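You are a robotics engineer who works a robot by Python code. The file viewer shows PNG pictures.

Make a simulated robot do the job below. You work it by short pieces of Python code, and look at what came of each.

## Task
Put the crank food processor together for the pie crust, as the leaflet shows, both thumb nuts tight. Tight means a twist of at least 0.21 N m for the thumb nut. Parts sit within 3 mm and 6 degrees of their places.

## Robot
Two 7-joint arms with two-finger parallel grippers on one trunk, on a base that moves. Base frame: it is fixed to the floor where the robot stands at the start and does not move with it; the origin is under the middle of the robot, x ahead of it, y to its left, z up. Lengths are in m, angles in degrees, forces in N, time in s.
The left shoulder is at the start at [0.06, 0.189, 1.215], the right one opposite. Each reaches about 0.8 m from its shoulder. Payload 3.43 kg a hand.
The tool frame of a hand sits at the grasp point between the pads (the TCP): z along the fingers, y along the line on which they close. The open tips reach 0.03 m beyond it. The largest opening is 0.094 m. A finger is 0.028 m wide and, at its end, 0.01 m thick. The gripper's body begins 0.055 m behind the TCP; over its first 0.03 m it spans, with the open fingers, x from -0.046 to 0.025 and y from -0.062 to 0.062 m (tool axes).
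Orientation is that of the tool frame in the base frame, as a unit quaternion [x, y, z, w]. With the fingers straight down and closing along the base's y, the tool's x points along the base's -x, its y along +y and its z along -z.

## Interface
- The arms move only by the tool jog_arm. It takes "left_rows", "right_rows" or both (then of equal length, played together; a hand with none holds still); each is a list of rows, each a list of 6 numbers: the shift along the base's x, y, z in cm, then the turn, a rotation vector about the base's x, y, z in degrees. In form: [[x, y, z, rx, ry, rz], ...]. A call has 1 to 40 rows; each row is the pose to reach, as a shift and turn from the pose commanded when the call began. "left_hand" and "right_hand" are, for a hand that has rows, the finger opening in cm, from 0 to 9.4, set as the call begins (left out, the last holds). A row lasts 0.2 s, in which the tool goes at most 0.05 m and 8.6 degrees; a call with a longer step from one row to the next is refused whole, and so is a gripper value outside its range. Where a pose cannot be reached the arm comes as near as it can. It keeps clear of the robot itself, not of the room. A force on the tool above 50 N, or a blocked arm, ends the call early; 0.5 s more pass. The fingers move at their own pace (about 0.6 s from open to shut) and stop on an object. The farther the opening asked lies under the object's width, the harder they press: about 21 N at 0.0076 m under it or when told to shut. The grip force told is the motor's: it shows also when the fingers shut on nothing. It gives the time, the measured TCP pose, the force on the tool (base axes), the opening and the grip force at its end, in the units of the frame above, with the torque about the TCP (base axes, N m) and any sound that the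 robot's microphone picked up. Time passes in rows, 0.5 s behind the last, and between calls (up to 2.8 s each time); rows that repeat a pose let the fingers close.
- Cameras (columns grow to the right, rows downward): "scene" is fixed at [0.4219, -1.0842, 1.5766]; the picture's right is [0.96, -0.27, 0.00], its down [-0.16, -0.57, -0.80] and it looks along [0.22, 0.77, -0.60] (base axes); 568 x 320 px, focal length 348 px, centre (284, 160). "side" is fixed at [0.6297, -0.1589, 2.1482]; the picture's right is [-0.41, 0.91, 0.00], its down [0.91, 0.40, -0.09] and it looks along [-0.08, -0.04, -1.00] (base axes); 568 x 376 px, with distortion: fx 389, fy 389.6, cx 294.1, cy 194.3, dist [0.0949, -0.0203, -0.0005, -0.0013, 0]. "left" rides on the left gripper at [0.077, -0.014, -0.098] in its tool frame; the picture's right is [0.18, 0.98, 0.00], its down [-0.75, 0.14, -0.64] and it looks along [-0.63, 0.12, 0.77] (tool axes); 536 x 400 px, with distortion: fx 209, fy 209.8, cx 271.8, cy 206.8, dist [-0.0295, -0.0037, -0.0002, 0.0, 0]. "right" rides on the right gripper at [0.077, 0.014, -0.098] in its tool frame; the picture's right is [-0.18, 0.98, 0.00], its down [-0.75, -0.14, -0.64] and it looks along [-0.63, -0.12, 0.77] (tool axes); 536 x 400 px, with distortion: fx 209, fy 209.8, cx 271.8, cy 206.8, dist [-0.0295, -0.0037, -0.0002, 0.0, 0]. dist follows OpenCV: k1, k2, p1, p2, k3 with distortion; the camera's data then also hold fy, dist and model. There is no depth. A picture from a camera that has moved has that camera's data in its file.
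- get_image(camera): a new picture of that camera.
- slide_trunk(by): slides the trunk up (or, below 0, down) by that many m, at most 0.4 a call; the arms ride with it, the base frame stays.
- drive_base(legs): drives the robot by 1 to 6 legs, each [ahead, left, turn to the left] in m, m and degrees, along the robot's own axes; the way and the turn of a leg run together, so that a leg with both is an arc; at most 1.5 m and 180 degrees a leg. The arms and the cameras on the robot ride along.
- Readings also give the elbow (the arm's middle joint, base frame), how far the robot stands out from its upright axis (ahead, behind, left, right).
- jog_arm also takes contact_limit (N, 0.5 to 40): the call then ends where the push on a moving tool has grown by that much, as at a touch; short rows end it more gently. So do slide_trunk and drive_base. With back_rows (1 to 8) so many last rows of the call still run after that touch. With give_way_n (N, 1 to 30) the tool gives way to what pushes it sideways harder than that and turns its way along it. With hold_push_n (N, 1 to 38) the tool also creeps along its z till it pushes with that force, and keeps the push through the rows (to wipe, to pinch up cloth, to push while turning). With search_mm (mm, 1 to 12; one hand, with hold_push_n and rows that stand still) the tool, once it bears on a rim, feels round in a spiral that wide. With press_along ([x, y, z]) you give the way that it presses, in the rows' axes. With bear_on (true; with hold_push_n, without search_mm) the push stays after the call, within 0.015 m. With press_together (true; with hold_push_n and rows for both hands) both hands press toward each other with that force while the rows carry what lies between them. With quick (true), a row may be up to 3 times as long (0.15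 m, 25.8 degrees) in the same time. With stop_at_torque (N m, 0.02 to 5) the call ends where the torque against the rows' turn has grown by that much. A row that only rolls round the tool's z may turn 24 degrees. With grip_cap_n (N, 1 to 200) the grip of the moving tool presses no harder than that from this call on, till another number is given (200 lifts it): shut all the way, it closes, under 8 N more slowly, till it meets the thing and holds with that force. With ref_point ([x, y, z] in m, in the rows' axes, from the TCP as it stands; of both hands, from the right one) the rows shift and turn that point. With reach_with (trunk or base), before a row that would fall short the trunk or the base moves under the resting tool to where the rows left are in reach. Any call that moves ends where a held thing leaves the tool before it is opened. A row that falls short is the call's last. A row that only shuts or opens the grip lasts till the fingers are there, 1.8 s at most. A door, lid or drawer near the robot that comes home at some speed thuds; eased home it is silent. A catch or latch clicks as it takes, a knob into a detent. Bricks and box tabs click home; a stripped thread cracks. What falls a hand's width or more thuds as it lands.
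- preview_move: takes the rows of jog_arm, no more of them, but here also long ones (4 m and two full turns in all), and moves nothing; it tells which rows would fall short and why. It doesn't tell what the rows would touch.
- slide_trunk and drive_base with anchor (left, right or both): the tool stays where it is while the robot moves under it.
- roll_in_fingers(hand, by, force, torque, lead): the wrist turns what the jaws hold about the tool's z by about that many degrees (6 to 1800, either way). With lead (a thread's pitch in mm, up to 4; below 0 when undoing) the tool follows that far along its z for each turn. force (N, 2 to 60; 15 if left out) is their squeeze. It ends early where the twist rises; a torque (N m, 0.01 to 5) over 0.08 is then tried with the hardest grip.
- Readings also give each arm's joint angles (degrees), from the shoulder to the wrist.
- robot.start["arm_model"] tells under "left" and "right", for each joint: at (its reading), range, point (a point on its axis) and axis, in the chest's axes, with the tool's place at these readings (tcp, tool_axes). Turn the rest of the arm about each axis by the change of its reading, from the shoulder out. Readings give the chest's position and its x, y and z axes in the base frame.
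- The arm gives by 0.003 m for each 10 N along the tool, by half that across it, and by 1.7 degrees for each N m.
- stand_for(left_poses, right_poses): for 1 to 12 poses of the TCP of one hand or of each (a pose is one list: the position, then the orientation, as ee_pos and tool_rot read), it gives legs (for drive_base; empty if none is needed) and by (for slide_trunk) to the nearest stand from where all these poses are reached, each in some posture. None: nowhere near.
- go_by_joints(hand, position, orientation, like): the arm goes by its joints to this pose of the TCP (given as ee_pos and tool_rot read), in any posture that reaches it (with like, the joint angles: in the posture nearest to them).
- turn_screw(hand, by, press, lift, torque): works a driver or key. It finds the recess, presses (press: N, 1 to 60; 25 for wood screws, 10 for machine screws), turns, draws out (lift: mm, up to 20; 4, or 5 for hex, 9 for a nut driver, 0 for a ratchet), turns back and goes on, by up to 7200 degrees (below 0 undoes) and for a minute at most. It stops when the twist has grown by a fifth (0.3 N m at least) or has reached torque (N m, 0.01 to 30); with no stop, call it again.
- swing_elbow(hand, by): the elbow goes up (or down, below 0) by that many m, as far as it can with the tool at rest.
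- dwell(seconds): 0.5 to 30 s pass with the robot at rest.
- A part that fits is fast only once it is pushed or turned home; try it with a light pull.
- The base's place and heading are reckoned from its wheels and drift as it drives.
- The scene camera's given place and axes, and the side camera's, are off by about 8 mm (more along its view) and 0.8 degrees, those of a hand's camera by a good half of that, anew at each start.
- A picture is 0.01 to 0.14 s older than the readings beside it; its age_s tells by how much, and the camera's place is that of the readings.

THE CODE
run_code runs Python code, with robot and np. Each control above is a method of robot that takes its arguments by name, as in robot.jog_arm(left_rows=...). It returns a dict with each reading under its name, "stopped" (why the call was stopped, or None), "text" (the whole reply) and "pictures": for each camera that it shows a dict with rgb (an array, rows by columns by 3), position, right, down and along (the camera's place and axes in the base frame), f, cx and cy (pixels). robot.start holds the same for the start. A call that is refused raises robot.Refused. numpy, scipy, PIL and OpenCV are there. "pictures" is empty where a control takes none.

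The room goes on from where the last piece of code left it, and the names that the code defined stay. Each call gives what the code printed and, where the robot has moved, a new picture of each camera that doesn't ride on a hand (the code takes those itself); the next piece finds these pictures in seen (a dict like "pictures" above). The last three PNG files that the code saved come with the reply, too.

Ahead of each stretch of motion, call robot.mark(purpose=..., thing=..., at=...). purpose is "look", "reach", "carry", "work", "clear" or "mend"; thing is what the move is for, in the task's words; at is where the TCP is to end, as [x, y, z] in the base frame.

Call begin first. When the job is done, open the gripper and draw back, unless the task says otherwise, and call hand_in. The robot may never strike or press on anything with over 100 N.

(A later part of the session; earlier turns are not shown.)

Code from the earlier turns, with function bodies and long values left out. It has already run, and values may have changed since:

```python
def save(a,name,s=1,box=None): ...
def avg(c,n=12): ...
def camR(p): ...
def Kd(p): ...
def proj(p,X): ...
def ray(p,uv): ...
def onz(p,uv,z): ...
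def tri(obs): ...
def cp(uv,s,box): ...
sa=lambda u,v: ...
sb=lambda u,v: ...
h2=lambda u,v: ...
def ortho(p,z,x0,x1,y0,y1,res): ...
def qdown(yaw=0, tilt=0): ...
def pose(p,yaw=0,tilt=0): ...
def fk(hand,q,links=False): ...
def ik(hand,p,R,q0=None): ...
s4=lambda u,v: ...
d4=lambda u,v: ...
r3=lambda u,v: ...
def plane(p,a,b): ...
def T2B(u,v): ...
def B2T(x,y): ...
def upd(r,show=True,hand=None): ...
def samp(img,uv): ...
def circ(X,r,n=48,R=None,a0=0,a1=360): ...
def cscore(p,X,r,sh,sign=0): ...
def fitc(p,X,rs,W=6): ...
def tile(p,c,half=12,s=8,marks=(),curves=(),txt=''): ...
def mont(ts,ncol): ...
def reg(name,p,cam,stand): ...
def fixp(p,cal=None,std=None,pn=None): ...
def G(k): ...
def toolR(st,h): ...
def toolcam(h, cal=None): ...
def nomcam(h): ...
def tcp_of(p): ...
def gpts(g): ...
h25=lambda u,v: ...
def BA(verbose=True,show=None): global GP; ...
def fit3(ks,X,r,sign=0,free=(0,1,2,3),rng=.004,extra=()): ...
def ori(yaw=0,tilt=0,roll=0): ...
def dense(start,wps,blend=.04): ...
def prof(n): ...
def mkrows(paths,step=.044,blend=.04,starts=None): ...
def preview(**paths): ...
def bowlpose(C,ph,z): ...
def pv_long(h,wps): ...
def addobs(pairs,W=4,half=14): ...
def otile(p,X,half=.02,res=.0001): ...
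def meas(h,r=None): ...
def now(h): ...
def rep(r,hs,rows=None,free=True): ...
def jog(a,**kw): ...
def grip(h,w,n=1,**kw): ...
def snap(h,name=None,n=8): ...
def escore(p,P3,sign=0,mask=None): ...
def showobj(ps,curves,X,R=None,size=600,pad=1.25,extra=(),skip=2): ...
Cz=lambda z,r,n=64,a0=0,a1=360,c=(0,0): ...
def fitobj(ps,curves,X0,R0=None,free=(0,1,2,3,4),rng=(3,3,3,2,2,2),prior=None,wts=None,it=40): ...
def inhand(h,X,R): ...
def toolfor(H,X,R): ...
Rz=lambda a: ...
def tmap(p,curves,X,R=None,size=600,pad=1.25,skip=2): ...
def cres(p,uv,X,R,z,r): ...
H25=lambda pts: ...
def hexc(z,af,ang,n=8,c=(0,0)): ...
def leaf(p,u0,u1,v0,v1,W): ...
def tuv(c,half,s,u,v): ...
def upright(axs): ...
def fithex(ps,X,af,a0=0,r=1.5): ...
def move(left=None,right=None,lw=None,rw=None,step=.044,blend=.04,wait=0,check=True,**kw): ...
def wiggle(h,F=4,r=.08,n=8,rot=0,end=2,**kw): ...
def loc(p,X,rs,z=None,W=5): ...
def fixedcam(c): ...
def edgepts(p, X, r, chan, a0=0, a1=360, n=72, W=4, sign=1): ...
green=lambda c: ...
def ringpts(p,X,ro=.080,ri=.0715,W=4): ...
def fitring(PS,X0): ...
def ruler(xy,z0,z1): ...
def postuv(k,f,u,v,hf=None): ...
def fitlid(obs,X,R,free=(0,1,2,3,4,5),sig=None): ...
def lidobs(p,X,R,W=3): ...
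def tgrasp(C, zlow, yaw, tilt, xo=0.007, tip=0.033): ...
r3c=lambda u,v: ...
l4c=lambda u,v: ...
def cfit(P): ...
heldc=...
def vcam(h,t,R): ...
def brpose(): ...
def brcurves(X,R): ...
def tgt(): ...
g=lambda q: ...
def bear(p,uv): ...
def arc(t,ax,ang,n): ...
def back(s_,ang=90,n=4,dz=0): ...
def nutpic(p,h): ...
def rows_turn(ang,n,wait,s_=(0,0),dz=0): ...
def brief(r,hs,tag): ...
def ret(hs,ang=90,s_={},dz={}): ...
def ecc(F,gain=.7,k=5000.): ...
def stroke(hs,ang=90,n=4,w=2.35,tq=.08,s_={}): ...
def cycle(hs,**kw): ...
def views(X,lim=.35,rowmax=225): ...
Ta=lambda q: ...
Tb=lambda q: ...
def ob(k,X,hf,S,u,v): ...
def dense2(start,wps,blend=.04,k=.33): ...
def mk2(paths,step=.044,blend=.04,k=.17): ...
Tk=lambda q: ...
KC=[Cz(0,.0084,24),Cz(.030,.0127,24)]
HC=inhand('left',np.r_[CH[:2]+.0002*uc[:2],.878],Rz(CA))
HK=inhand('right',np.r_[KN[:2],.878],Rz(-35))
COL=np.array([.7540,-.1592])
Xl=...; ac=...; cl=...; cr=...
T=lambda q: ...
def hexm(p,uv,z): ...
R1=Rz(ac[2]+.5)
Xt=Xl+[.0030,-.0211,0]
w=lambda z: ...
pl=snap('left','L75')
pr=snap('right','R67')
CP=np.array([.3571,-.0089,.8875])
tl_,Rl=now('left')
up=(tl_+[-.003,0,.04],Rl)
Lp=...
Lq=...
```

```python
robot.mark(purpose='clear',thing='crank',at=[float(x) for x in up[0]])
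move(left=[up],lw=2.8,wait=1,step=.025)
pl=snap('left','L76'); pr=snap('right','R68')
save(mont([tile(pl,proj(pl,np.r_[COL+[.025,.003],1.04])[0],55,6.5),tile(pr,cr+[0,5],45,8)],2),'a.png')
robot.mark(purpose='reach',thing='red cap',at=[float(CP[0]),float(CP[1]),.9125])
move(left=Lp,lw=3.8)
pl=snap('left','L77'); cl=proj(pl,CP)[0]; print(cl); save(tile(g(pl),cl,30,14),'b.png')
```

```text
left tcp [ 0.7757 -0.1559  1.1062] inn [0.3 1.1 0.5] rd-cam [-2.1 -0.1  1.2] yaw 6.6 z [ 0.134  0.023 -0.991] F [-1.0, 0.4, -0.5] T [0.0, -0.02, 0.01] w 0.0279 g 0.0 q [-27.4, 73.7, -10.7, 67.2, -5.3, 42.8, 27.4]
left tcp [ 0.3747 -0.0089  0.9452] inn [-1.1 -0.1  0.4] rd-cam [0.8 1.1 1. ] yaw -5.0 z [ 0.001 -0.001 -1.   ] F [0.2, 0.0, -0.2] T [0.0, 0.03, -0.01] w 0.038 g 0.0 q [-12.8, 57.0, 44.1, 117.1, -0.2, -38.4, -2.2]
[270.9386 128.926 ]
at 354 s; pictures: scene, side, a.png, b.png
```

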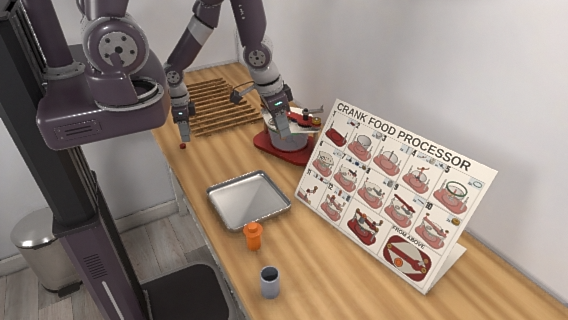

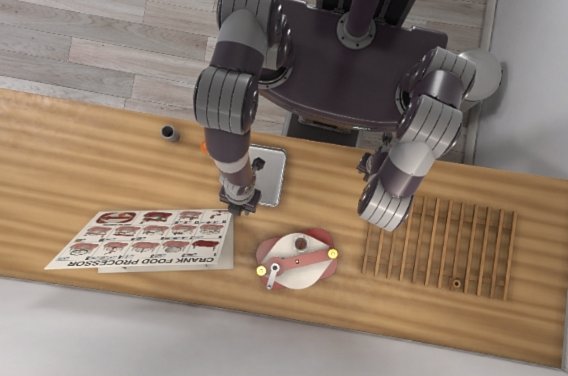

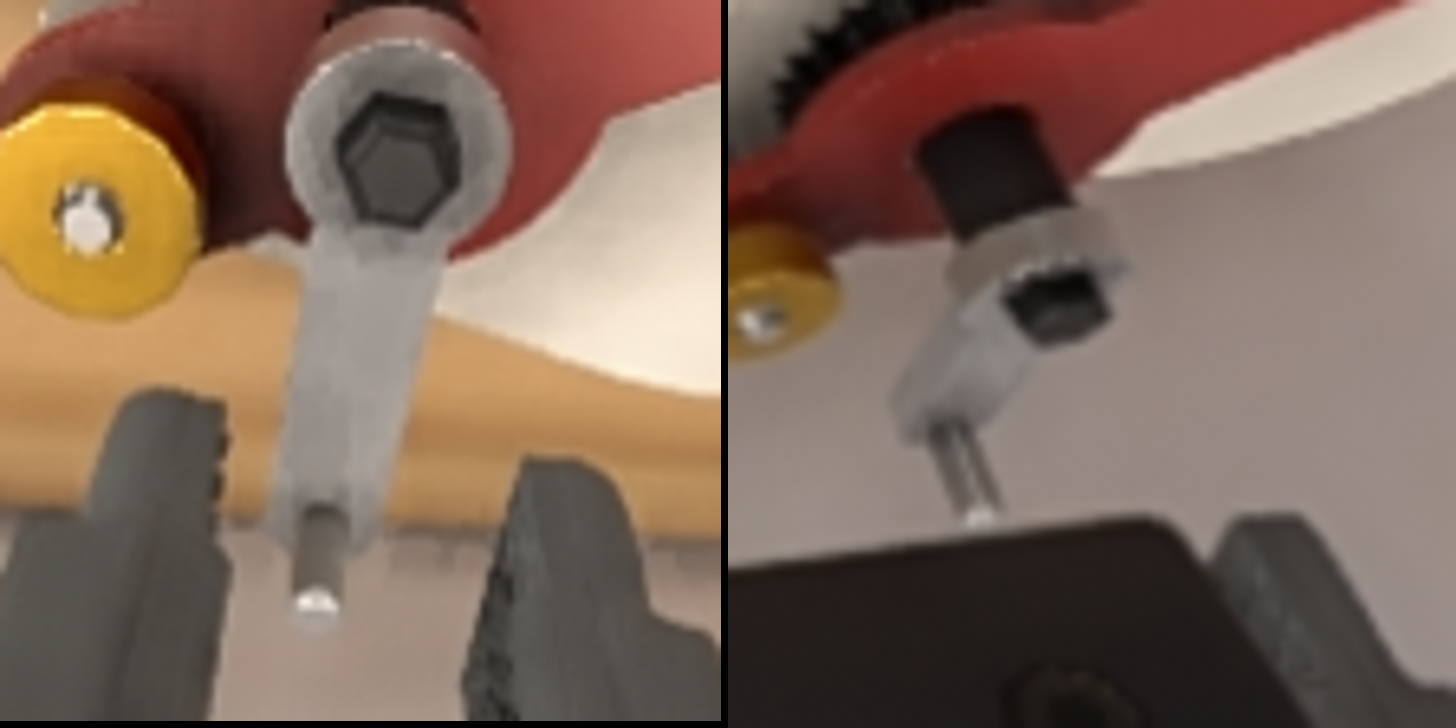

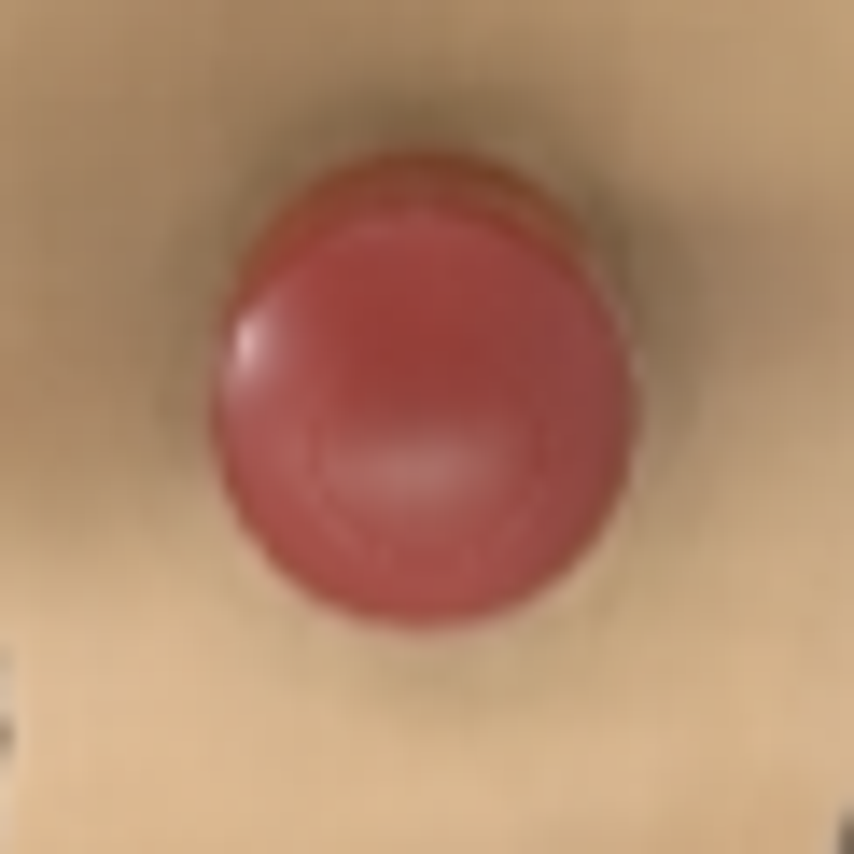

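```python
T=lambda q:tuv(cl,30,14,*q)
top=[(212,415),(240,305),(320,228),(420,203),(530,230),(610,310),(638,415),(600,540),(520,610),(425,632),(320,605),(245,535)]
for z in(.886,.888,.890): print(z,cfit(onz(pl,np.array([T(q) for q in top]),z)))
bot=[(240,270),(290,200),(355,158),(425,145),(495,160),(560,205),(605,275)]
print(cfit(onz(pl,np.array([T(q) for q in bot]),.878)))
cc,rc,_=cfit(onz(pl,np.array([T(q) for q in top]),.8875)); CP=np.r_[cc,.8875]
gp=np.r_[cc+[.001,0],.9125]
move(left=[(gp+[.002,0,.014],ori(-5)),(gp,ori(-5))],step=.016,blend=.008)
grip('left',0)
pl=snap('left','L78'); cl=proj(pl,CP)[0]
CC=[Cz(0,rc,24),Cz(.0095,rc,24)]
save(tile(g(pl),cl,35,12,curves=[proj(pl,q+np.r_[cc,.878]) for q in CC]),'b.png')
```

```text
0.886 (array([ 0.3577, -0.0089]), np.float64(0.011156860684942971), array([-0.1,  0.1,  0. , -0. ,  0. ,  0. , -0. , -0. ,  0. , -0. ,  0. ,  0. ]))
0.888 (array([ 0.357, -0.009]), np.float64(0.011011298813582208), array([-0.1,  0.1,  0. , -0. ,  0. ,  0. , -0. , -0. ,  0. , -0. ,  0. ,  0. ]))
0.89 (array([ 0.3563, -0.009 ]), np.float64(0.01086573694221354), array([-0.1,  0.1,  0. , -0. ,  0. ,  0. , -0. , -0. ,  0. , -0. ,  0. ,  0. ]))
(array([ 0.3565, -0.0092]), np.float64(0.010562256302020205), array([ 0. , -0.1, -0. ,  0. ,  0. , -0. , -0. ]))
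left tcp [ 0.3586 -0.0087  0.9121] inn [ 1.2  0.6 -0.9] rd-cam [ 0.1 -0.2 -0.8] yaw -4.9 z [ 0.002 -0.001 -1.   ] F [-0.5, -0.8, 0.9] T [0.02, 0.03, 0.01] w 0.038 g 0.1 q [-13.0, 64.2, 46.4, 110.7, -0.2, -41.7, -2.0]
left tcp [ 0.3582 -0.0089  0.9123] inn [-1.1 -0.3  0.5] rd-cam [-2.5 -0.3  1. ] yaw -4.9 z [ 0.003 -0.002 -1.   ] F [0.36, -0.11, 0.52] T [-0.01, 0.0, -0.01] w 0.0212 g 21.1 q [-13.3, 64.1, 46.5, 110.8, -0.2, -41.7, -1.7]
at 356 s; pictures: scene, side, b.png
```

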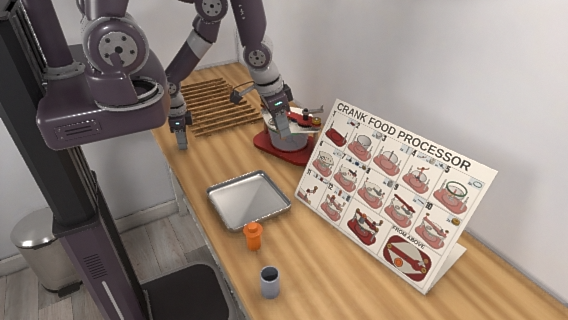

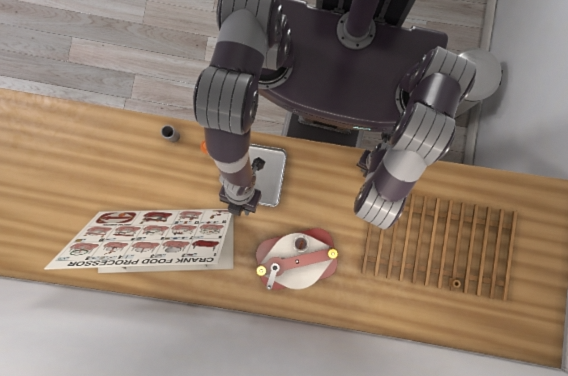

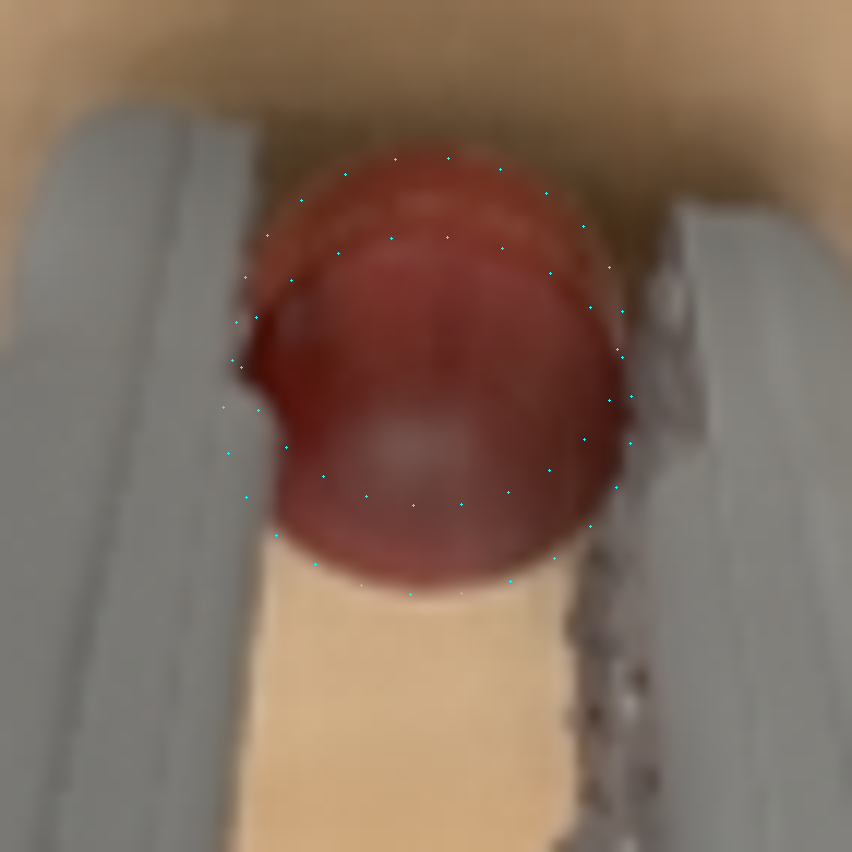

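```python
HP=inhand('left',np.array([.3567,-.009,.878]),Rz(-5)); COL=np.array([.7542,-.1586])
hp=toolfor(HP,np.r_[COL+Rz(-5).apply([0,.020,0])[:2],1.045+.016],Rz(-5)); print(hp[0])
tl_,Rl=now('left')
Lp=[(tl_+[.004,0,.02],Rl),((.42,.0,.985),Rl),((.56,-.03,1.085),Rl),((.70,-.105,1.105),Rl),hp]
robot.mark(purpose='carry',thing='red cap',at=[float(COL[0]),float(COL[1]),1.072])
move(left=Lp)
pl=snap('left','L79'); pr=snap('right','R69'); Xl=heldc('left',HP); print(Xl)
cl=proj(pl,(Xl+np.r_[COL,1.0445])/2)[0]; print(cl)
save(tile(g(pl),cl,45,11,curves=[proj(pl,q+Xl) for q in CC]+[proj(pl,np.concatenate(hexc(0,.0085,36.6))+np.r_[COL,1.045])]),'b.png')
save(tile(pr,cr,60,8,curves=[proj(pr,q+Xl) for q in CC]+[proj(pr,np.concatenate(hexc(0,.0085,36.6))+np.r_[COL,1.045])]),'c.png')
```

```text
[ 0.7574 -0.1385  1.0953]
left tcp [ 0.7579 -0.1382  1.0952] inn [ 1.2  0.9 -0.3] rd-cam [-2.1  0.6  0.9] yaw -4.8 z [ 0.003 -0.002 -1.   ] F [0.5, 0.4, -0.4] T [0.03, 0.0, -0.02] w 0.0212 g 21.1 q [-24.8, 69.9, -1.5, 60.5, 0.1, 50.8, 9.5]
[ 0.7564 -0.1383  1.0609]
[254.3943 155.9343]
at 360 s; pictures: scene, side, b.png, c.png
```

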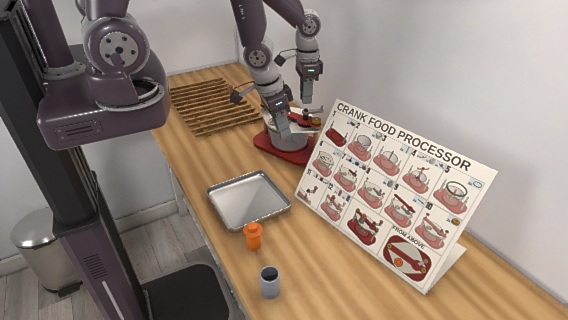

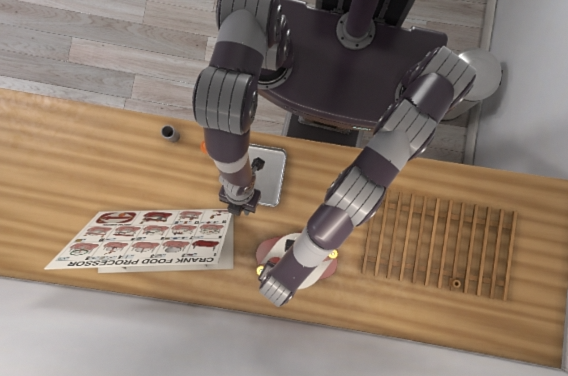

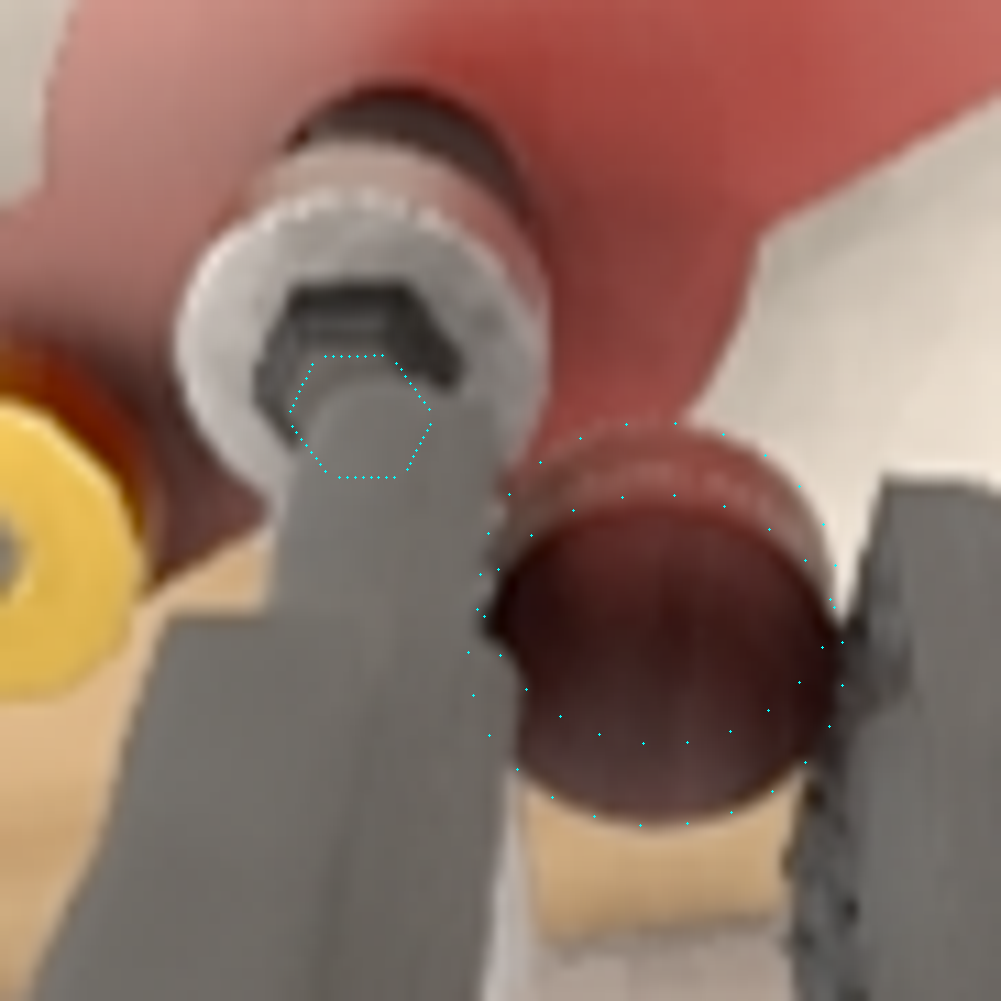

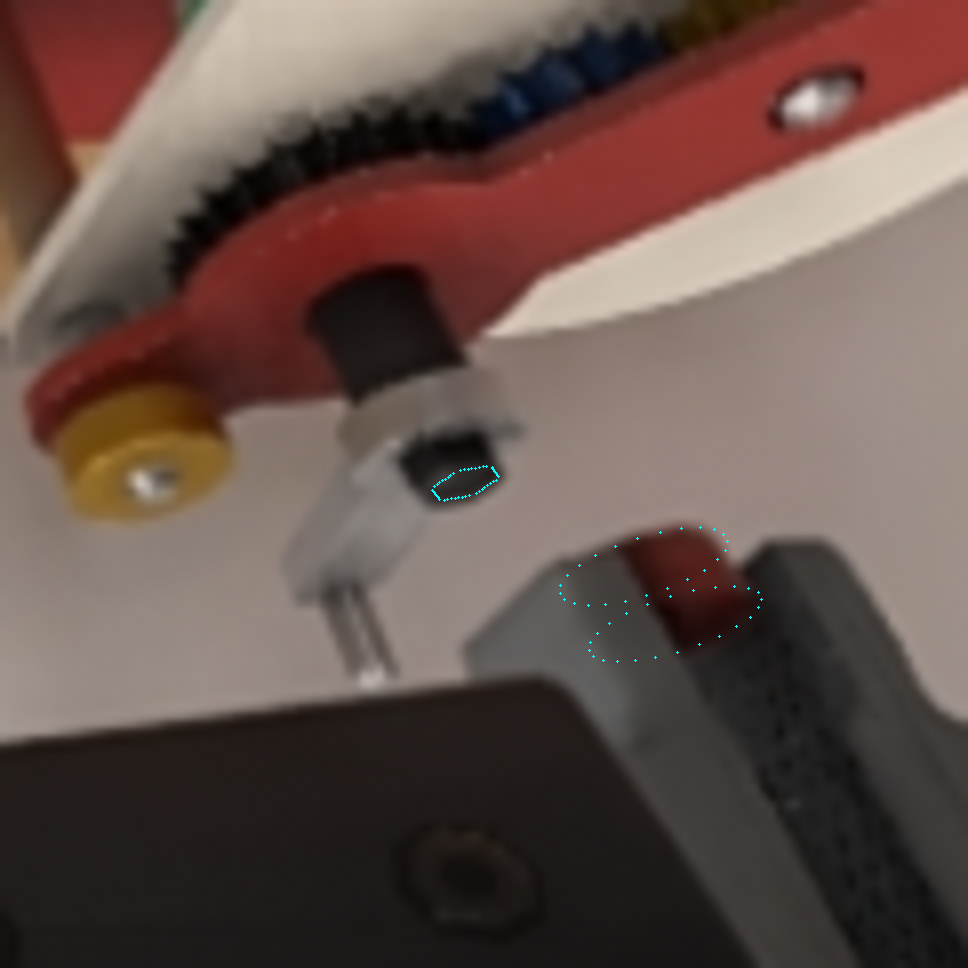

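```python
T=lambda q:tuv(cl,45,11,*q)
print(cfit(onz(pl,np.array([T(q) for q in((176,350),(200,270),(270,212),(355,196),(440,218),(515,285),(548,375),(535,440),(205,440),(250,495))]),1.038)))
Xt=np.array([.7540,-.1589]); w=lambda z,yw=-5:toolfor(HP,np.r_[Xt,z],Rz(yw))
move(left=[w(1.057),w(1.049)],step=.016,blend=.008)
r=move(left=[w(1.036)],step=.003,contact_limit=5)
print(heldc('left',HP))
pl=snap('left','L80'); pr=snap('right','R70')
save(mont([tile(g(pl),cl+[15,5],45,8),tile(g(pr),cr,36,10)],2),'b.png')
```

```text
(array([ 0.7545, -0.1592]), np.float64(0.012541576970355585), array([ 0.2,  0.2, -0.1, -0.1, -0.1, -0. ,  0.2, -0. , -0.2, -0.1]))
left tcp [ 0.7553 -0.1586  1.0833] inn [-0.4  0.4 -0.2] rd-cam [-1.3 -1.2 -0.7] yaw -4.9 z [ 0.003 -0.002 -1.   ] F [-0.3, -0.6, 0.6] T [0.01, 0.02, -0.01] w 0.0212 g 21.1 q [-26.9, 72.1, -1.6, 58.3, 0.0, 50.8, 11.7]
left tcp [ 0.7561 -0.1592  1.0742] inn None rd-cam [-1.1 -0.9  0.2] yaw -4.9 z [ 0.001 -0.001 -1.   ] F [-0.2, -0.4, 0.8] T [0.06, -0.01, 0.0] w 0.0212 g 21.0 q [-27.0, 73.5, -1.5, 57.1, 0.1, 50.7, 11.8]
STOPPED: stopped in row 7 (left hand): the force on the tool changed by as much as was asked; the commanded pose now lies on the row's line, as far along as the tool got
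[ 0.7546 -0.1593  1.0399]
at 363 s; pictures: scene, side, b.png
```

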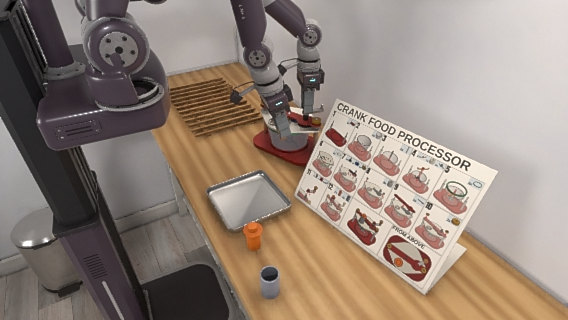

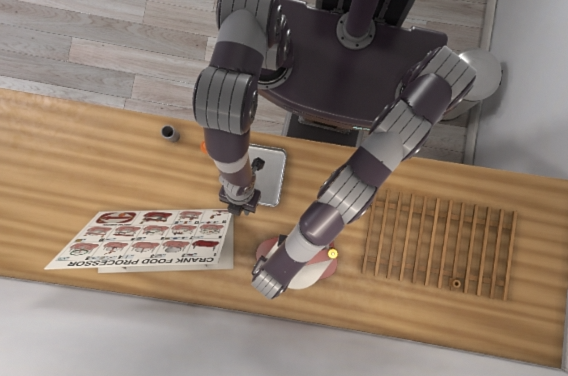

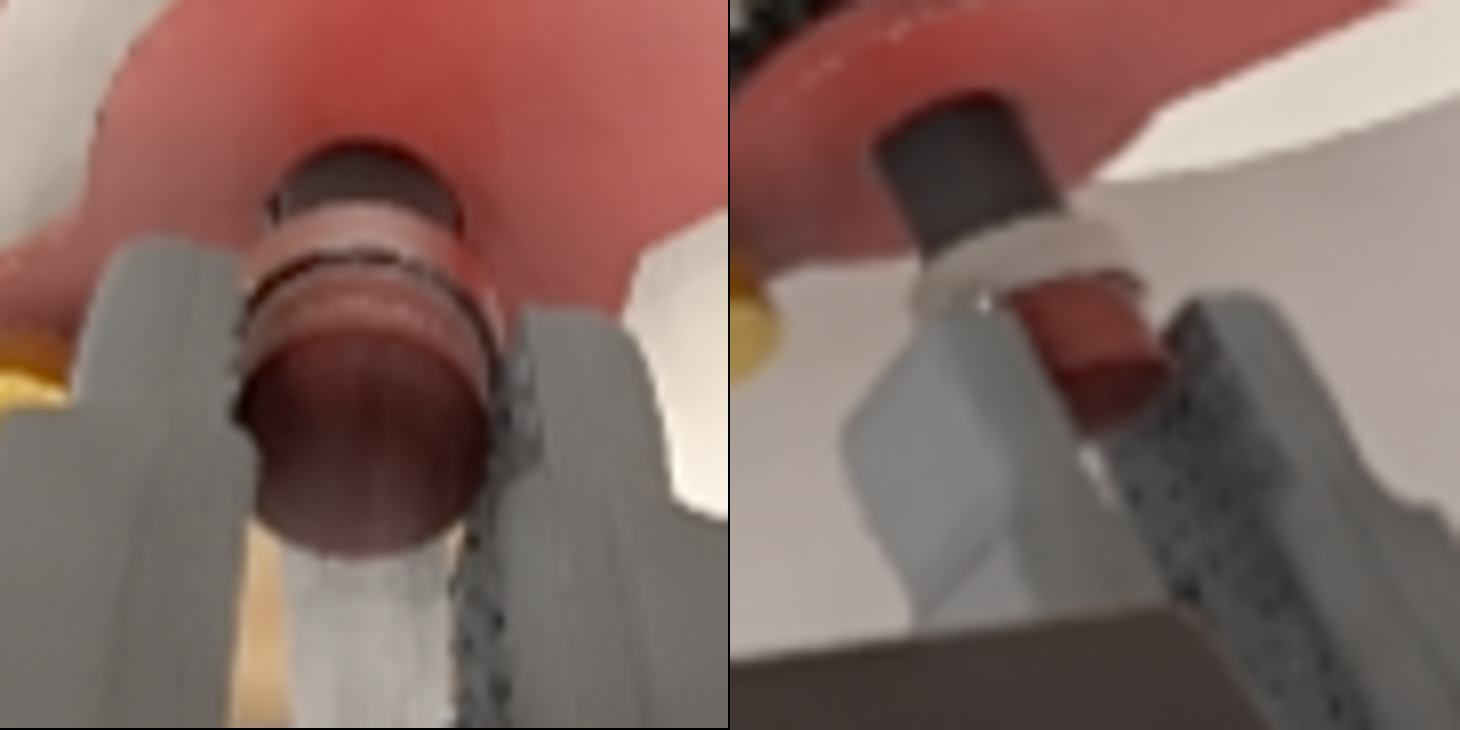

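```python
robot.mark(purpose='work',thing='red cap',at=[.756,-.159,1.073])
r=jog({'left_rows':[[0.]*6]*6},hold_push_n=14,press_along=[0,0,-1]); print(r['text'][-300:])
print(heldc('left',HP))
pl=snap('left','L81'); pr=snap('right','R71')
save(mont([tile(g(pl),cl+[15,5],45,8),tile(g(pr),cr,36,10)],2),'b.png')
```

```text
left tcp [ 0.7561 -0.1589  1.0739] inn None rd-cam [-1.1 -0.9  0.2] yaw -4.9 z [ 0.002 -0.002 -1.   ] F [-2.83, 1.28, 12.05] T [0.08, 0.12, -0.02] w 0.0212 g 20.3 q [-26.9, 74.1, -1.7, 56.3, 0.1, 51.0, 11.7]
{'heard': 'snap'}
-160.0]
trunk travel left (down, up): [-0.936, 0.054]
robot x, y, heading: [0.2037, -0.1979, 10.2]
stands out: [0.601, 0.263, 0.277, 0.267]
chest position: [0.2045, -0.2001, 1.3631]
chest axes: [[0.9838, 0.1793, -0.0002], [-0.1793, 0.9838, 0.0003], [0.0002, -0.0002, 1.0]]
heard: snap
stops so far: 1
[ 0.7546 -0.1591  1.0396]
at 364 s; pictures: scene, side, b.png
```

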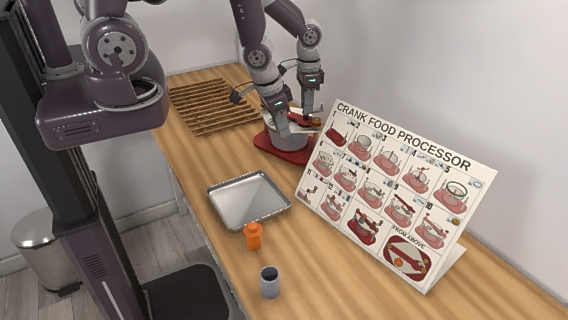

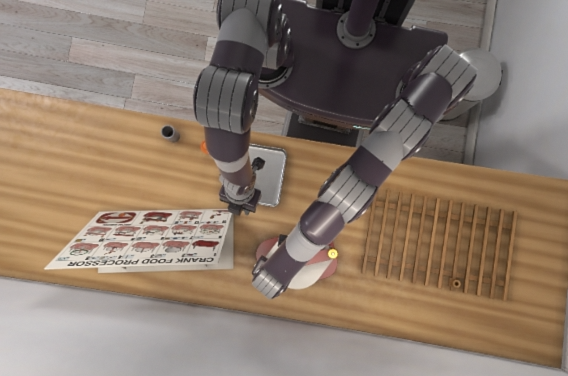

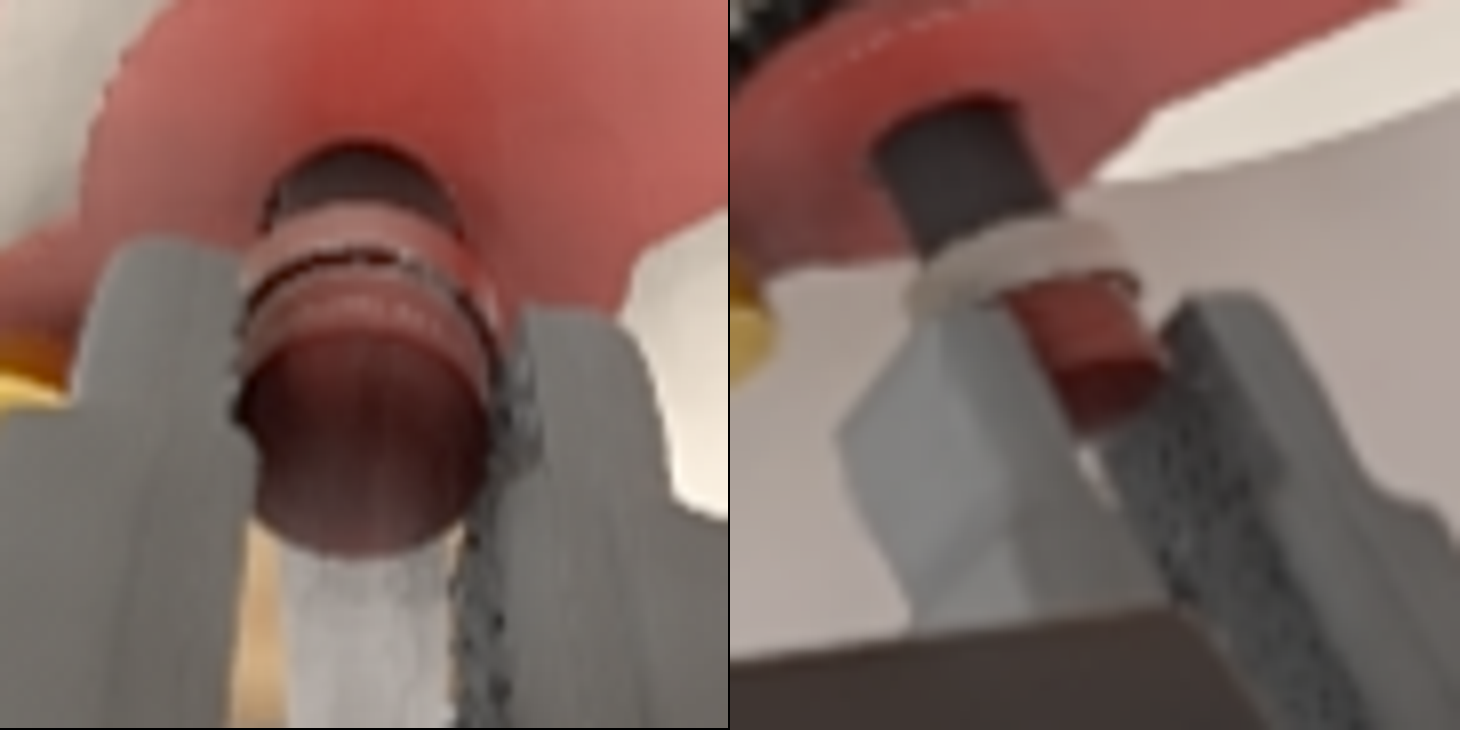

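```python
tl_,Rl=now('left'); tr_,Rr=now('right')
PINC=np.r_[COL+.055*np.array([np.cos(np.radians(7)),np.sin(np.radians(7))]),1.057]
hk=toolfor(HK,PINC+[0,0,.024],Rz(20)); print(hk[0])
LPK=(np.array([.57,.07,1.13]),ori(-42,30))
Lp=[((.69,-.07,1.125),ori(-15,10)),LPK]
Rp_=[((.65,-.285,1.125),ori(8,12)),((.73,-.21,1.135),ori(15,9)),hk]
robot.mark(purpose='clear',thing='red cap',at=[float(x) for x in tl_+[0,0,.03]])
move(left=[(tl_+[0,0,.03],Rl)],lw=3.6,wait=1,step=.025)
pl=snap('left','L82'); save(tile(g(pl),proj(pl,np.r_[COL+[.02,.003],1.045])[0],55,8),'a.png')
a=mk2({'left':Lp,'right':Rp_},k=.33); r=robot.preview_move(**a); print(len(a['left_rows']),r['text'])
```

```text
[ 0.8079 -0.1524  1.1301]
left tcp [ 0.7559 -0.1593  1.097 ] inn [-0.2 -0.4 -6.9] rd-cam [-1.6 -1.2  1. ] yaw -4.9 z [ 0.001 -0.002 -1.   ] F [0.1, 0.4, -0.4] T [-0.02, 0.02, 0.05] w 0.0363 g 0.1 q [-27.0, 70.4, -1.5, 58.9, 0.1, 52.0, 11.8]
10 right hand would fall short: row 4, 5, 6, 7, 8, 9, 10 (row 4: joint 5 at its end (1 is at the shoulder); short by 0.029 m and 2.0 degrees; no clear posture reaches the last pose from here; it does with the base 0.0 m ahead and 0.1 to the left; with reach_with the robot looks for a place from which the rows are in reach)
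at 367 s; pictures: scene, side, a.png
```

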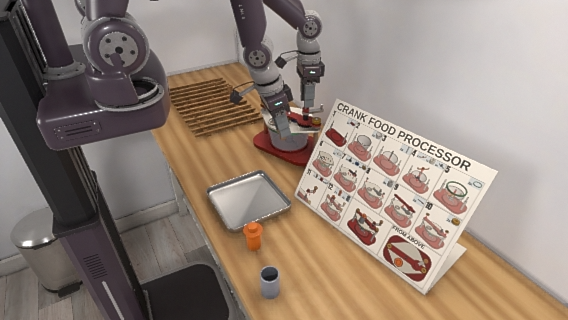

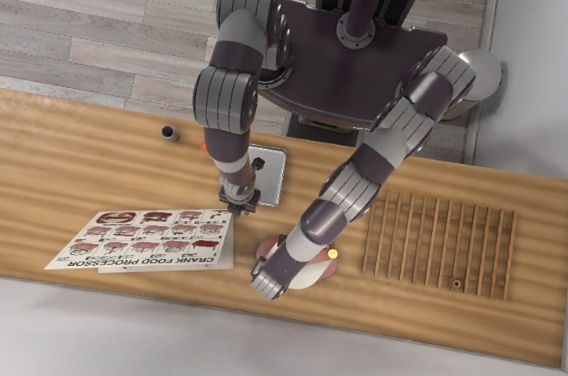

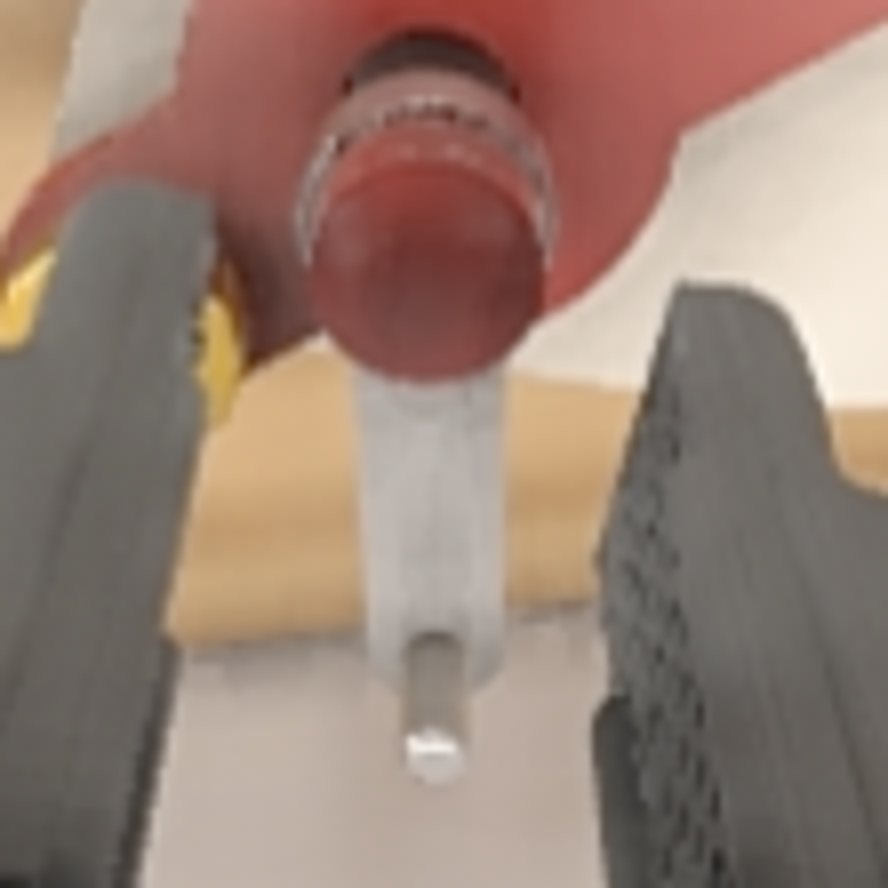

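```python
for y1,t1,y2 in((13,15,19),(15,15,20),(14,18,20),(12,12,18)):
    Rp_=[((.632,-.302,1.11),ori(y1,t1)),((.66,-.275,1.128),ori(y1+3,12)),((.73,-.21,1.135),ori(y2,9)),hk]
    a=mk2({'left':Lp,'right':Rp_},k=.33,step=.035); r=robot.preview_move(**a); print(y1,t1,len(a['left_rows']),r['text'][:200])
```

```text
13 15 11 every row is in reach
15 15 11 every row is in reach
14 18 11 every row is in reach
12 12 11 every row is in reach
at 367 s; pictures: scene, side
```

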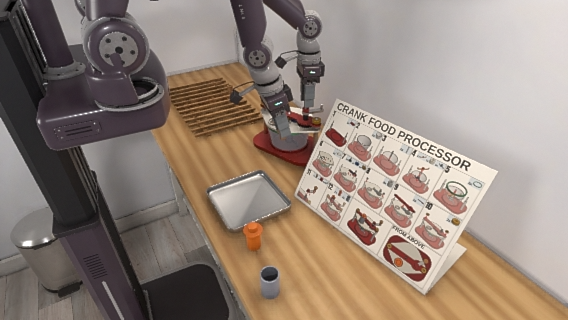

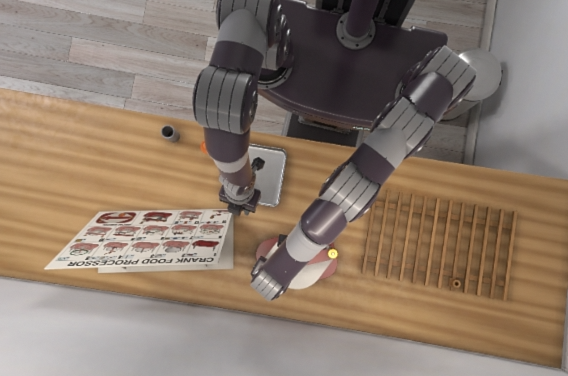

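```python
Rp_=[((.632,-.302,1.11),ori(14,15)),((.66,-.275,1.128),ori(17,12)),((.73,-.21,1.135),ori(19.5,9)),hk]
a=mk2({'left':Lp,'right':Rp_},k=.33,step=.035); r=robot.preview_move(**a); print(r['text'])
if 'every row' in r['text']:
    robot.mark(purpose='carry',thing='knob',at=[float(x) for x in toolfor(HK,np.r_[PINC[:2],1.038],Rz(20))[0]])
    r=jog(dict(a,left_hand=9.4))
    pl=snap('left','L83'); pr=snap('right','R72'); Xr=heldc('right',HK); print(Xr)
    cr=proj(pr,Xr)[0]; print(cr)
    save(tile(g(pr),cr+[0,-5],50,11,curves=[proj(pr,q+Xr) for q in KC]+[proj(pr,circ(PINC,.003,12)),proj(pr,circ(PINC-[0,0,.019],.004,12))]),'b.png')
    save(pl,'a.png',2)
```

```text
every row is in reach
left tcp [0.5699 0.0705 1.1301] inn [-0.2  1.3  0.2] rd-cam [-1.4  0.1  1.8] yaw -41.9 z [ 0.372 -0.334 -0.866] F [0.0, 0.5, -0.8] T [0.02, 0.0, 0.01] w 0.0939 g 0.2 q [17.9, -4.5, 76.1, 83.0, 65.4, 31.2, -129.1]
right tcp [ 0.8082 -0.1519  1.1297] inn [ 0.8  1.2 -1. ] rd-cam [ 0.2  0.5 -0.5] yaw 20.1 z [ 0.131  0.045 -0.99 ] F [0.0, 0.5, -0.3] T [0.0, -0.01, -0.01] w 0.0245 g 20.9 q [-13.5, 63.6, -2.7, 69.1, -0.8, 42.1, 4.2]
[ 0.809  -0.1514  1.0806]
[274.4166 159.884 ]
at 370 s; pictures: scene, side, b.png, a.png
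```

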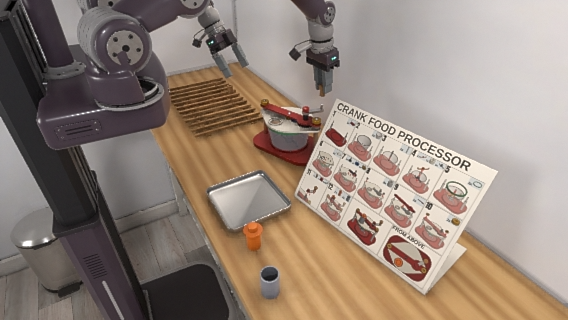

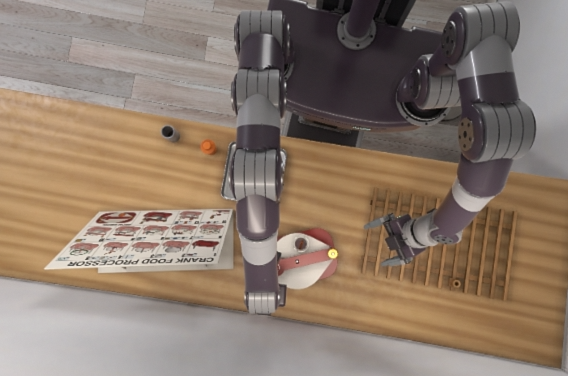

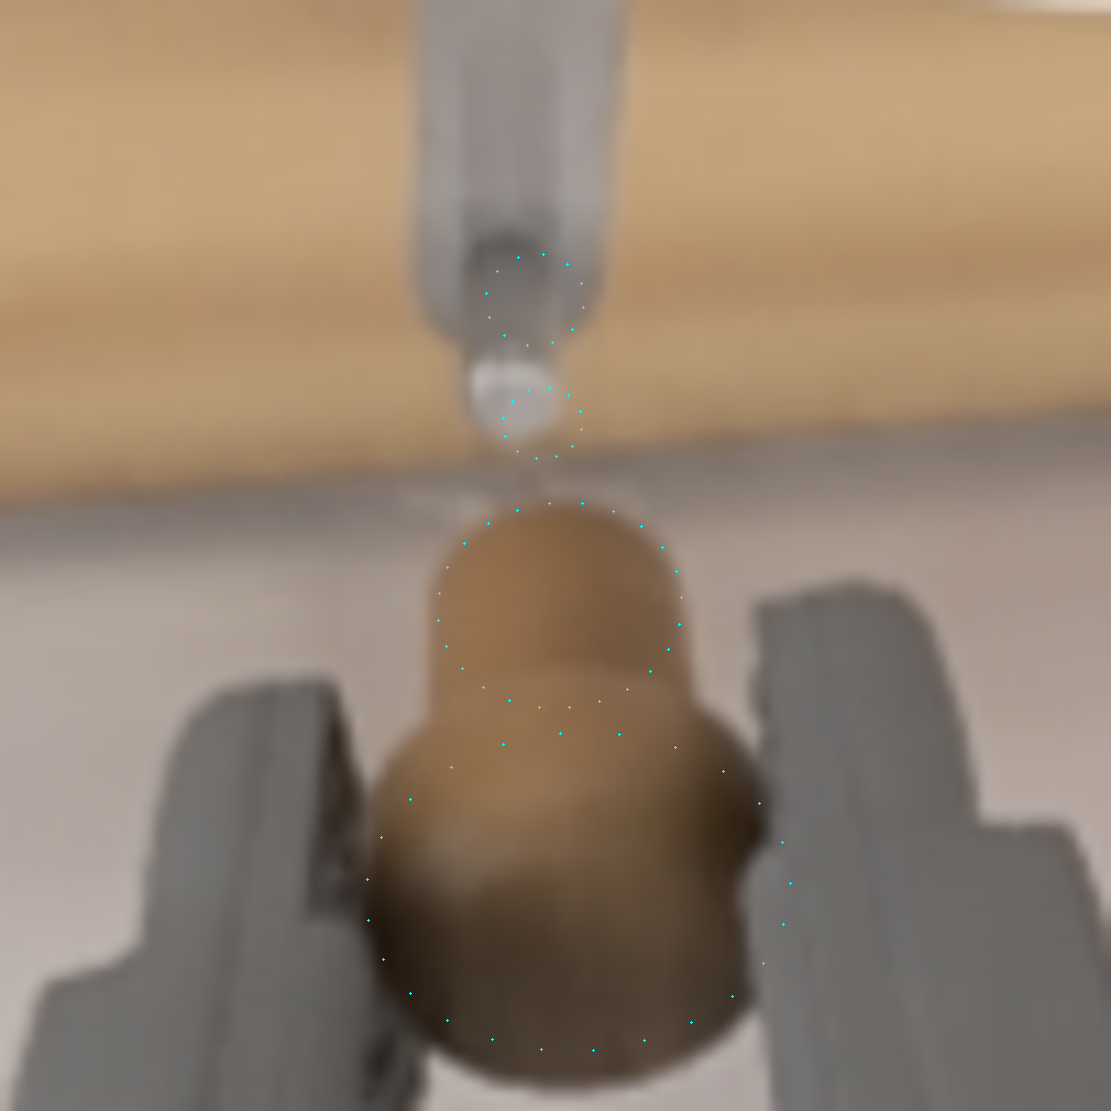

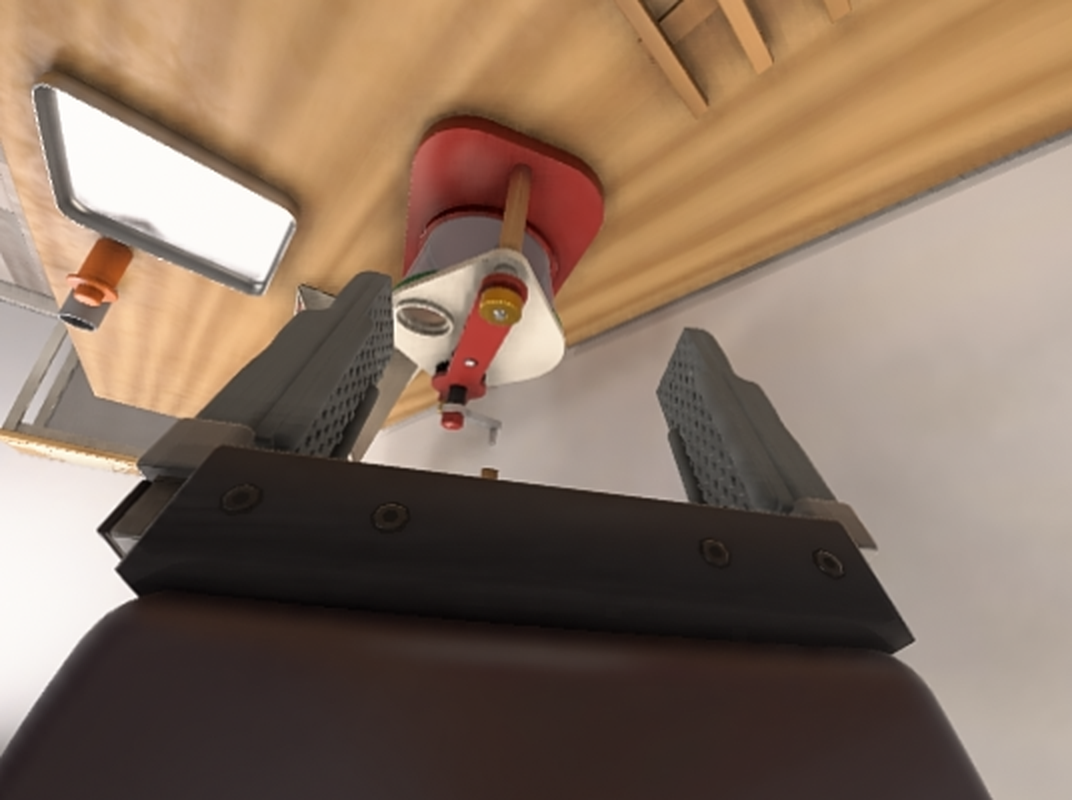

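```python
c3=proj(pl,PINC)[0]; print(c3)
save(tile(g(pl),c3+[-8,5],26,22,curves=[proj(pl,Cz(0,.0084,16)+Xr),proj(pl,circ(PINC,.003,8)),proj(pl,circ(PINC-[0,0,.019],.004,8)),proj(pl,circ(np.r_[COL,1.0485],.011,16))]),'a.png')
uR=tuv(cr+[0,-5],50,11,513,408); p82=G('L82'); u82=tuv(proj(p82,np.r_[COL+[.02,.003],1.045])[0],55,8,435,760)
print(tri([(pr,uR),(p82,u82)]))
for z in(1.053,1.055,1.057): print(z,onz(pr,uR,z),onz(p82,u82,z))
for z in(1.035,1.038): print('base',z,onz(pr,tuv(cr+[0,-5],50,11,511,277),z))
p73=G('L73'); p72=G('L72')
c72=proj(p72,np.array([.2862,.2437,.882])+.028*np.array([np.cos(np.radians(116.3)),np.sin(np.radians(116.3)),0]))[0]
for z in(.902,.905,.908):
    q=onz(p72,tuv(c72,55,10,480,982),z); print('table',z,q,np.linalg.norm(q[:2]-[.2865,.2463]))
print(np.linalg.norm(onz(p72,tuv(c72,55,10,487,828),.886)[:2]-[.2865,.2463]))
```

```text
[246.5655 223.8504]
(array([ 0.8115, -0.1533,  1.0507]), [array([0.3, 0.1]), array([-0.3, -0.1])])
1.053 [ 0.8101 -0.1538  1.053 ] [ 0.8095 -0.1532  1.053 ]
1.055 [ 0.809  -0.1541  1.055 ] [ 0.8077 -0.1533  1.055 ]
1.057 [ 0.8078 -0.1543  1.057 ] [ 0.8059 -0.1535  1.057 ]
base 1.035 [ 0.8086 -0.1538  1.035 ]
base 1.038 [ 0.8071 -0.1541  1.038 ]
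table 0.902 [0.2617 0.2957 0.902 ] 0.055236599413991685
table 0.905 [0.263  0.2936 0.905 ] 0.052784218742577334
table 0.908 [0.2643 0.2915 0.908 ] 0.050332504755360906
0.050687074104352005
at 370 s; pictures: a.png
```

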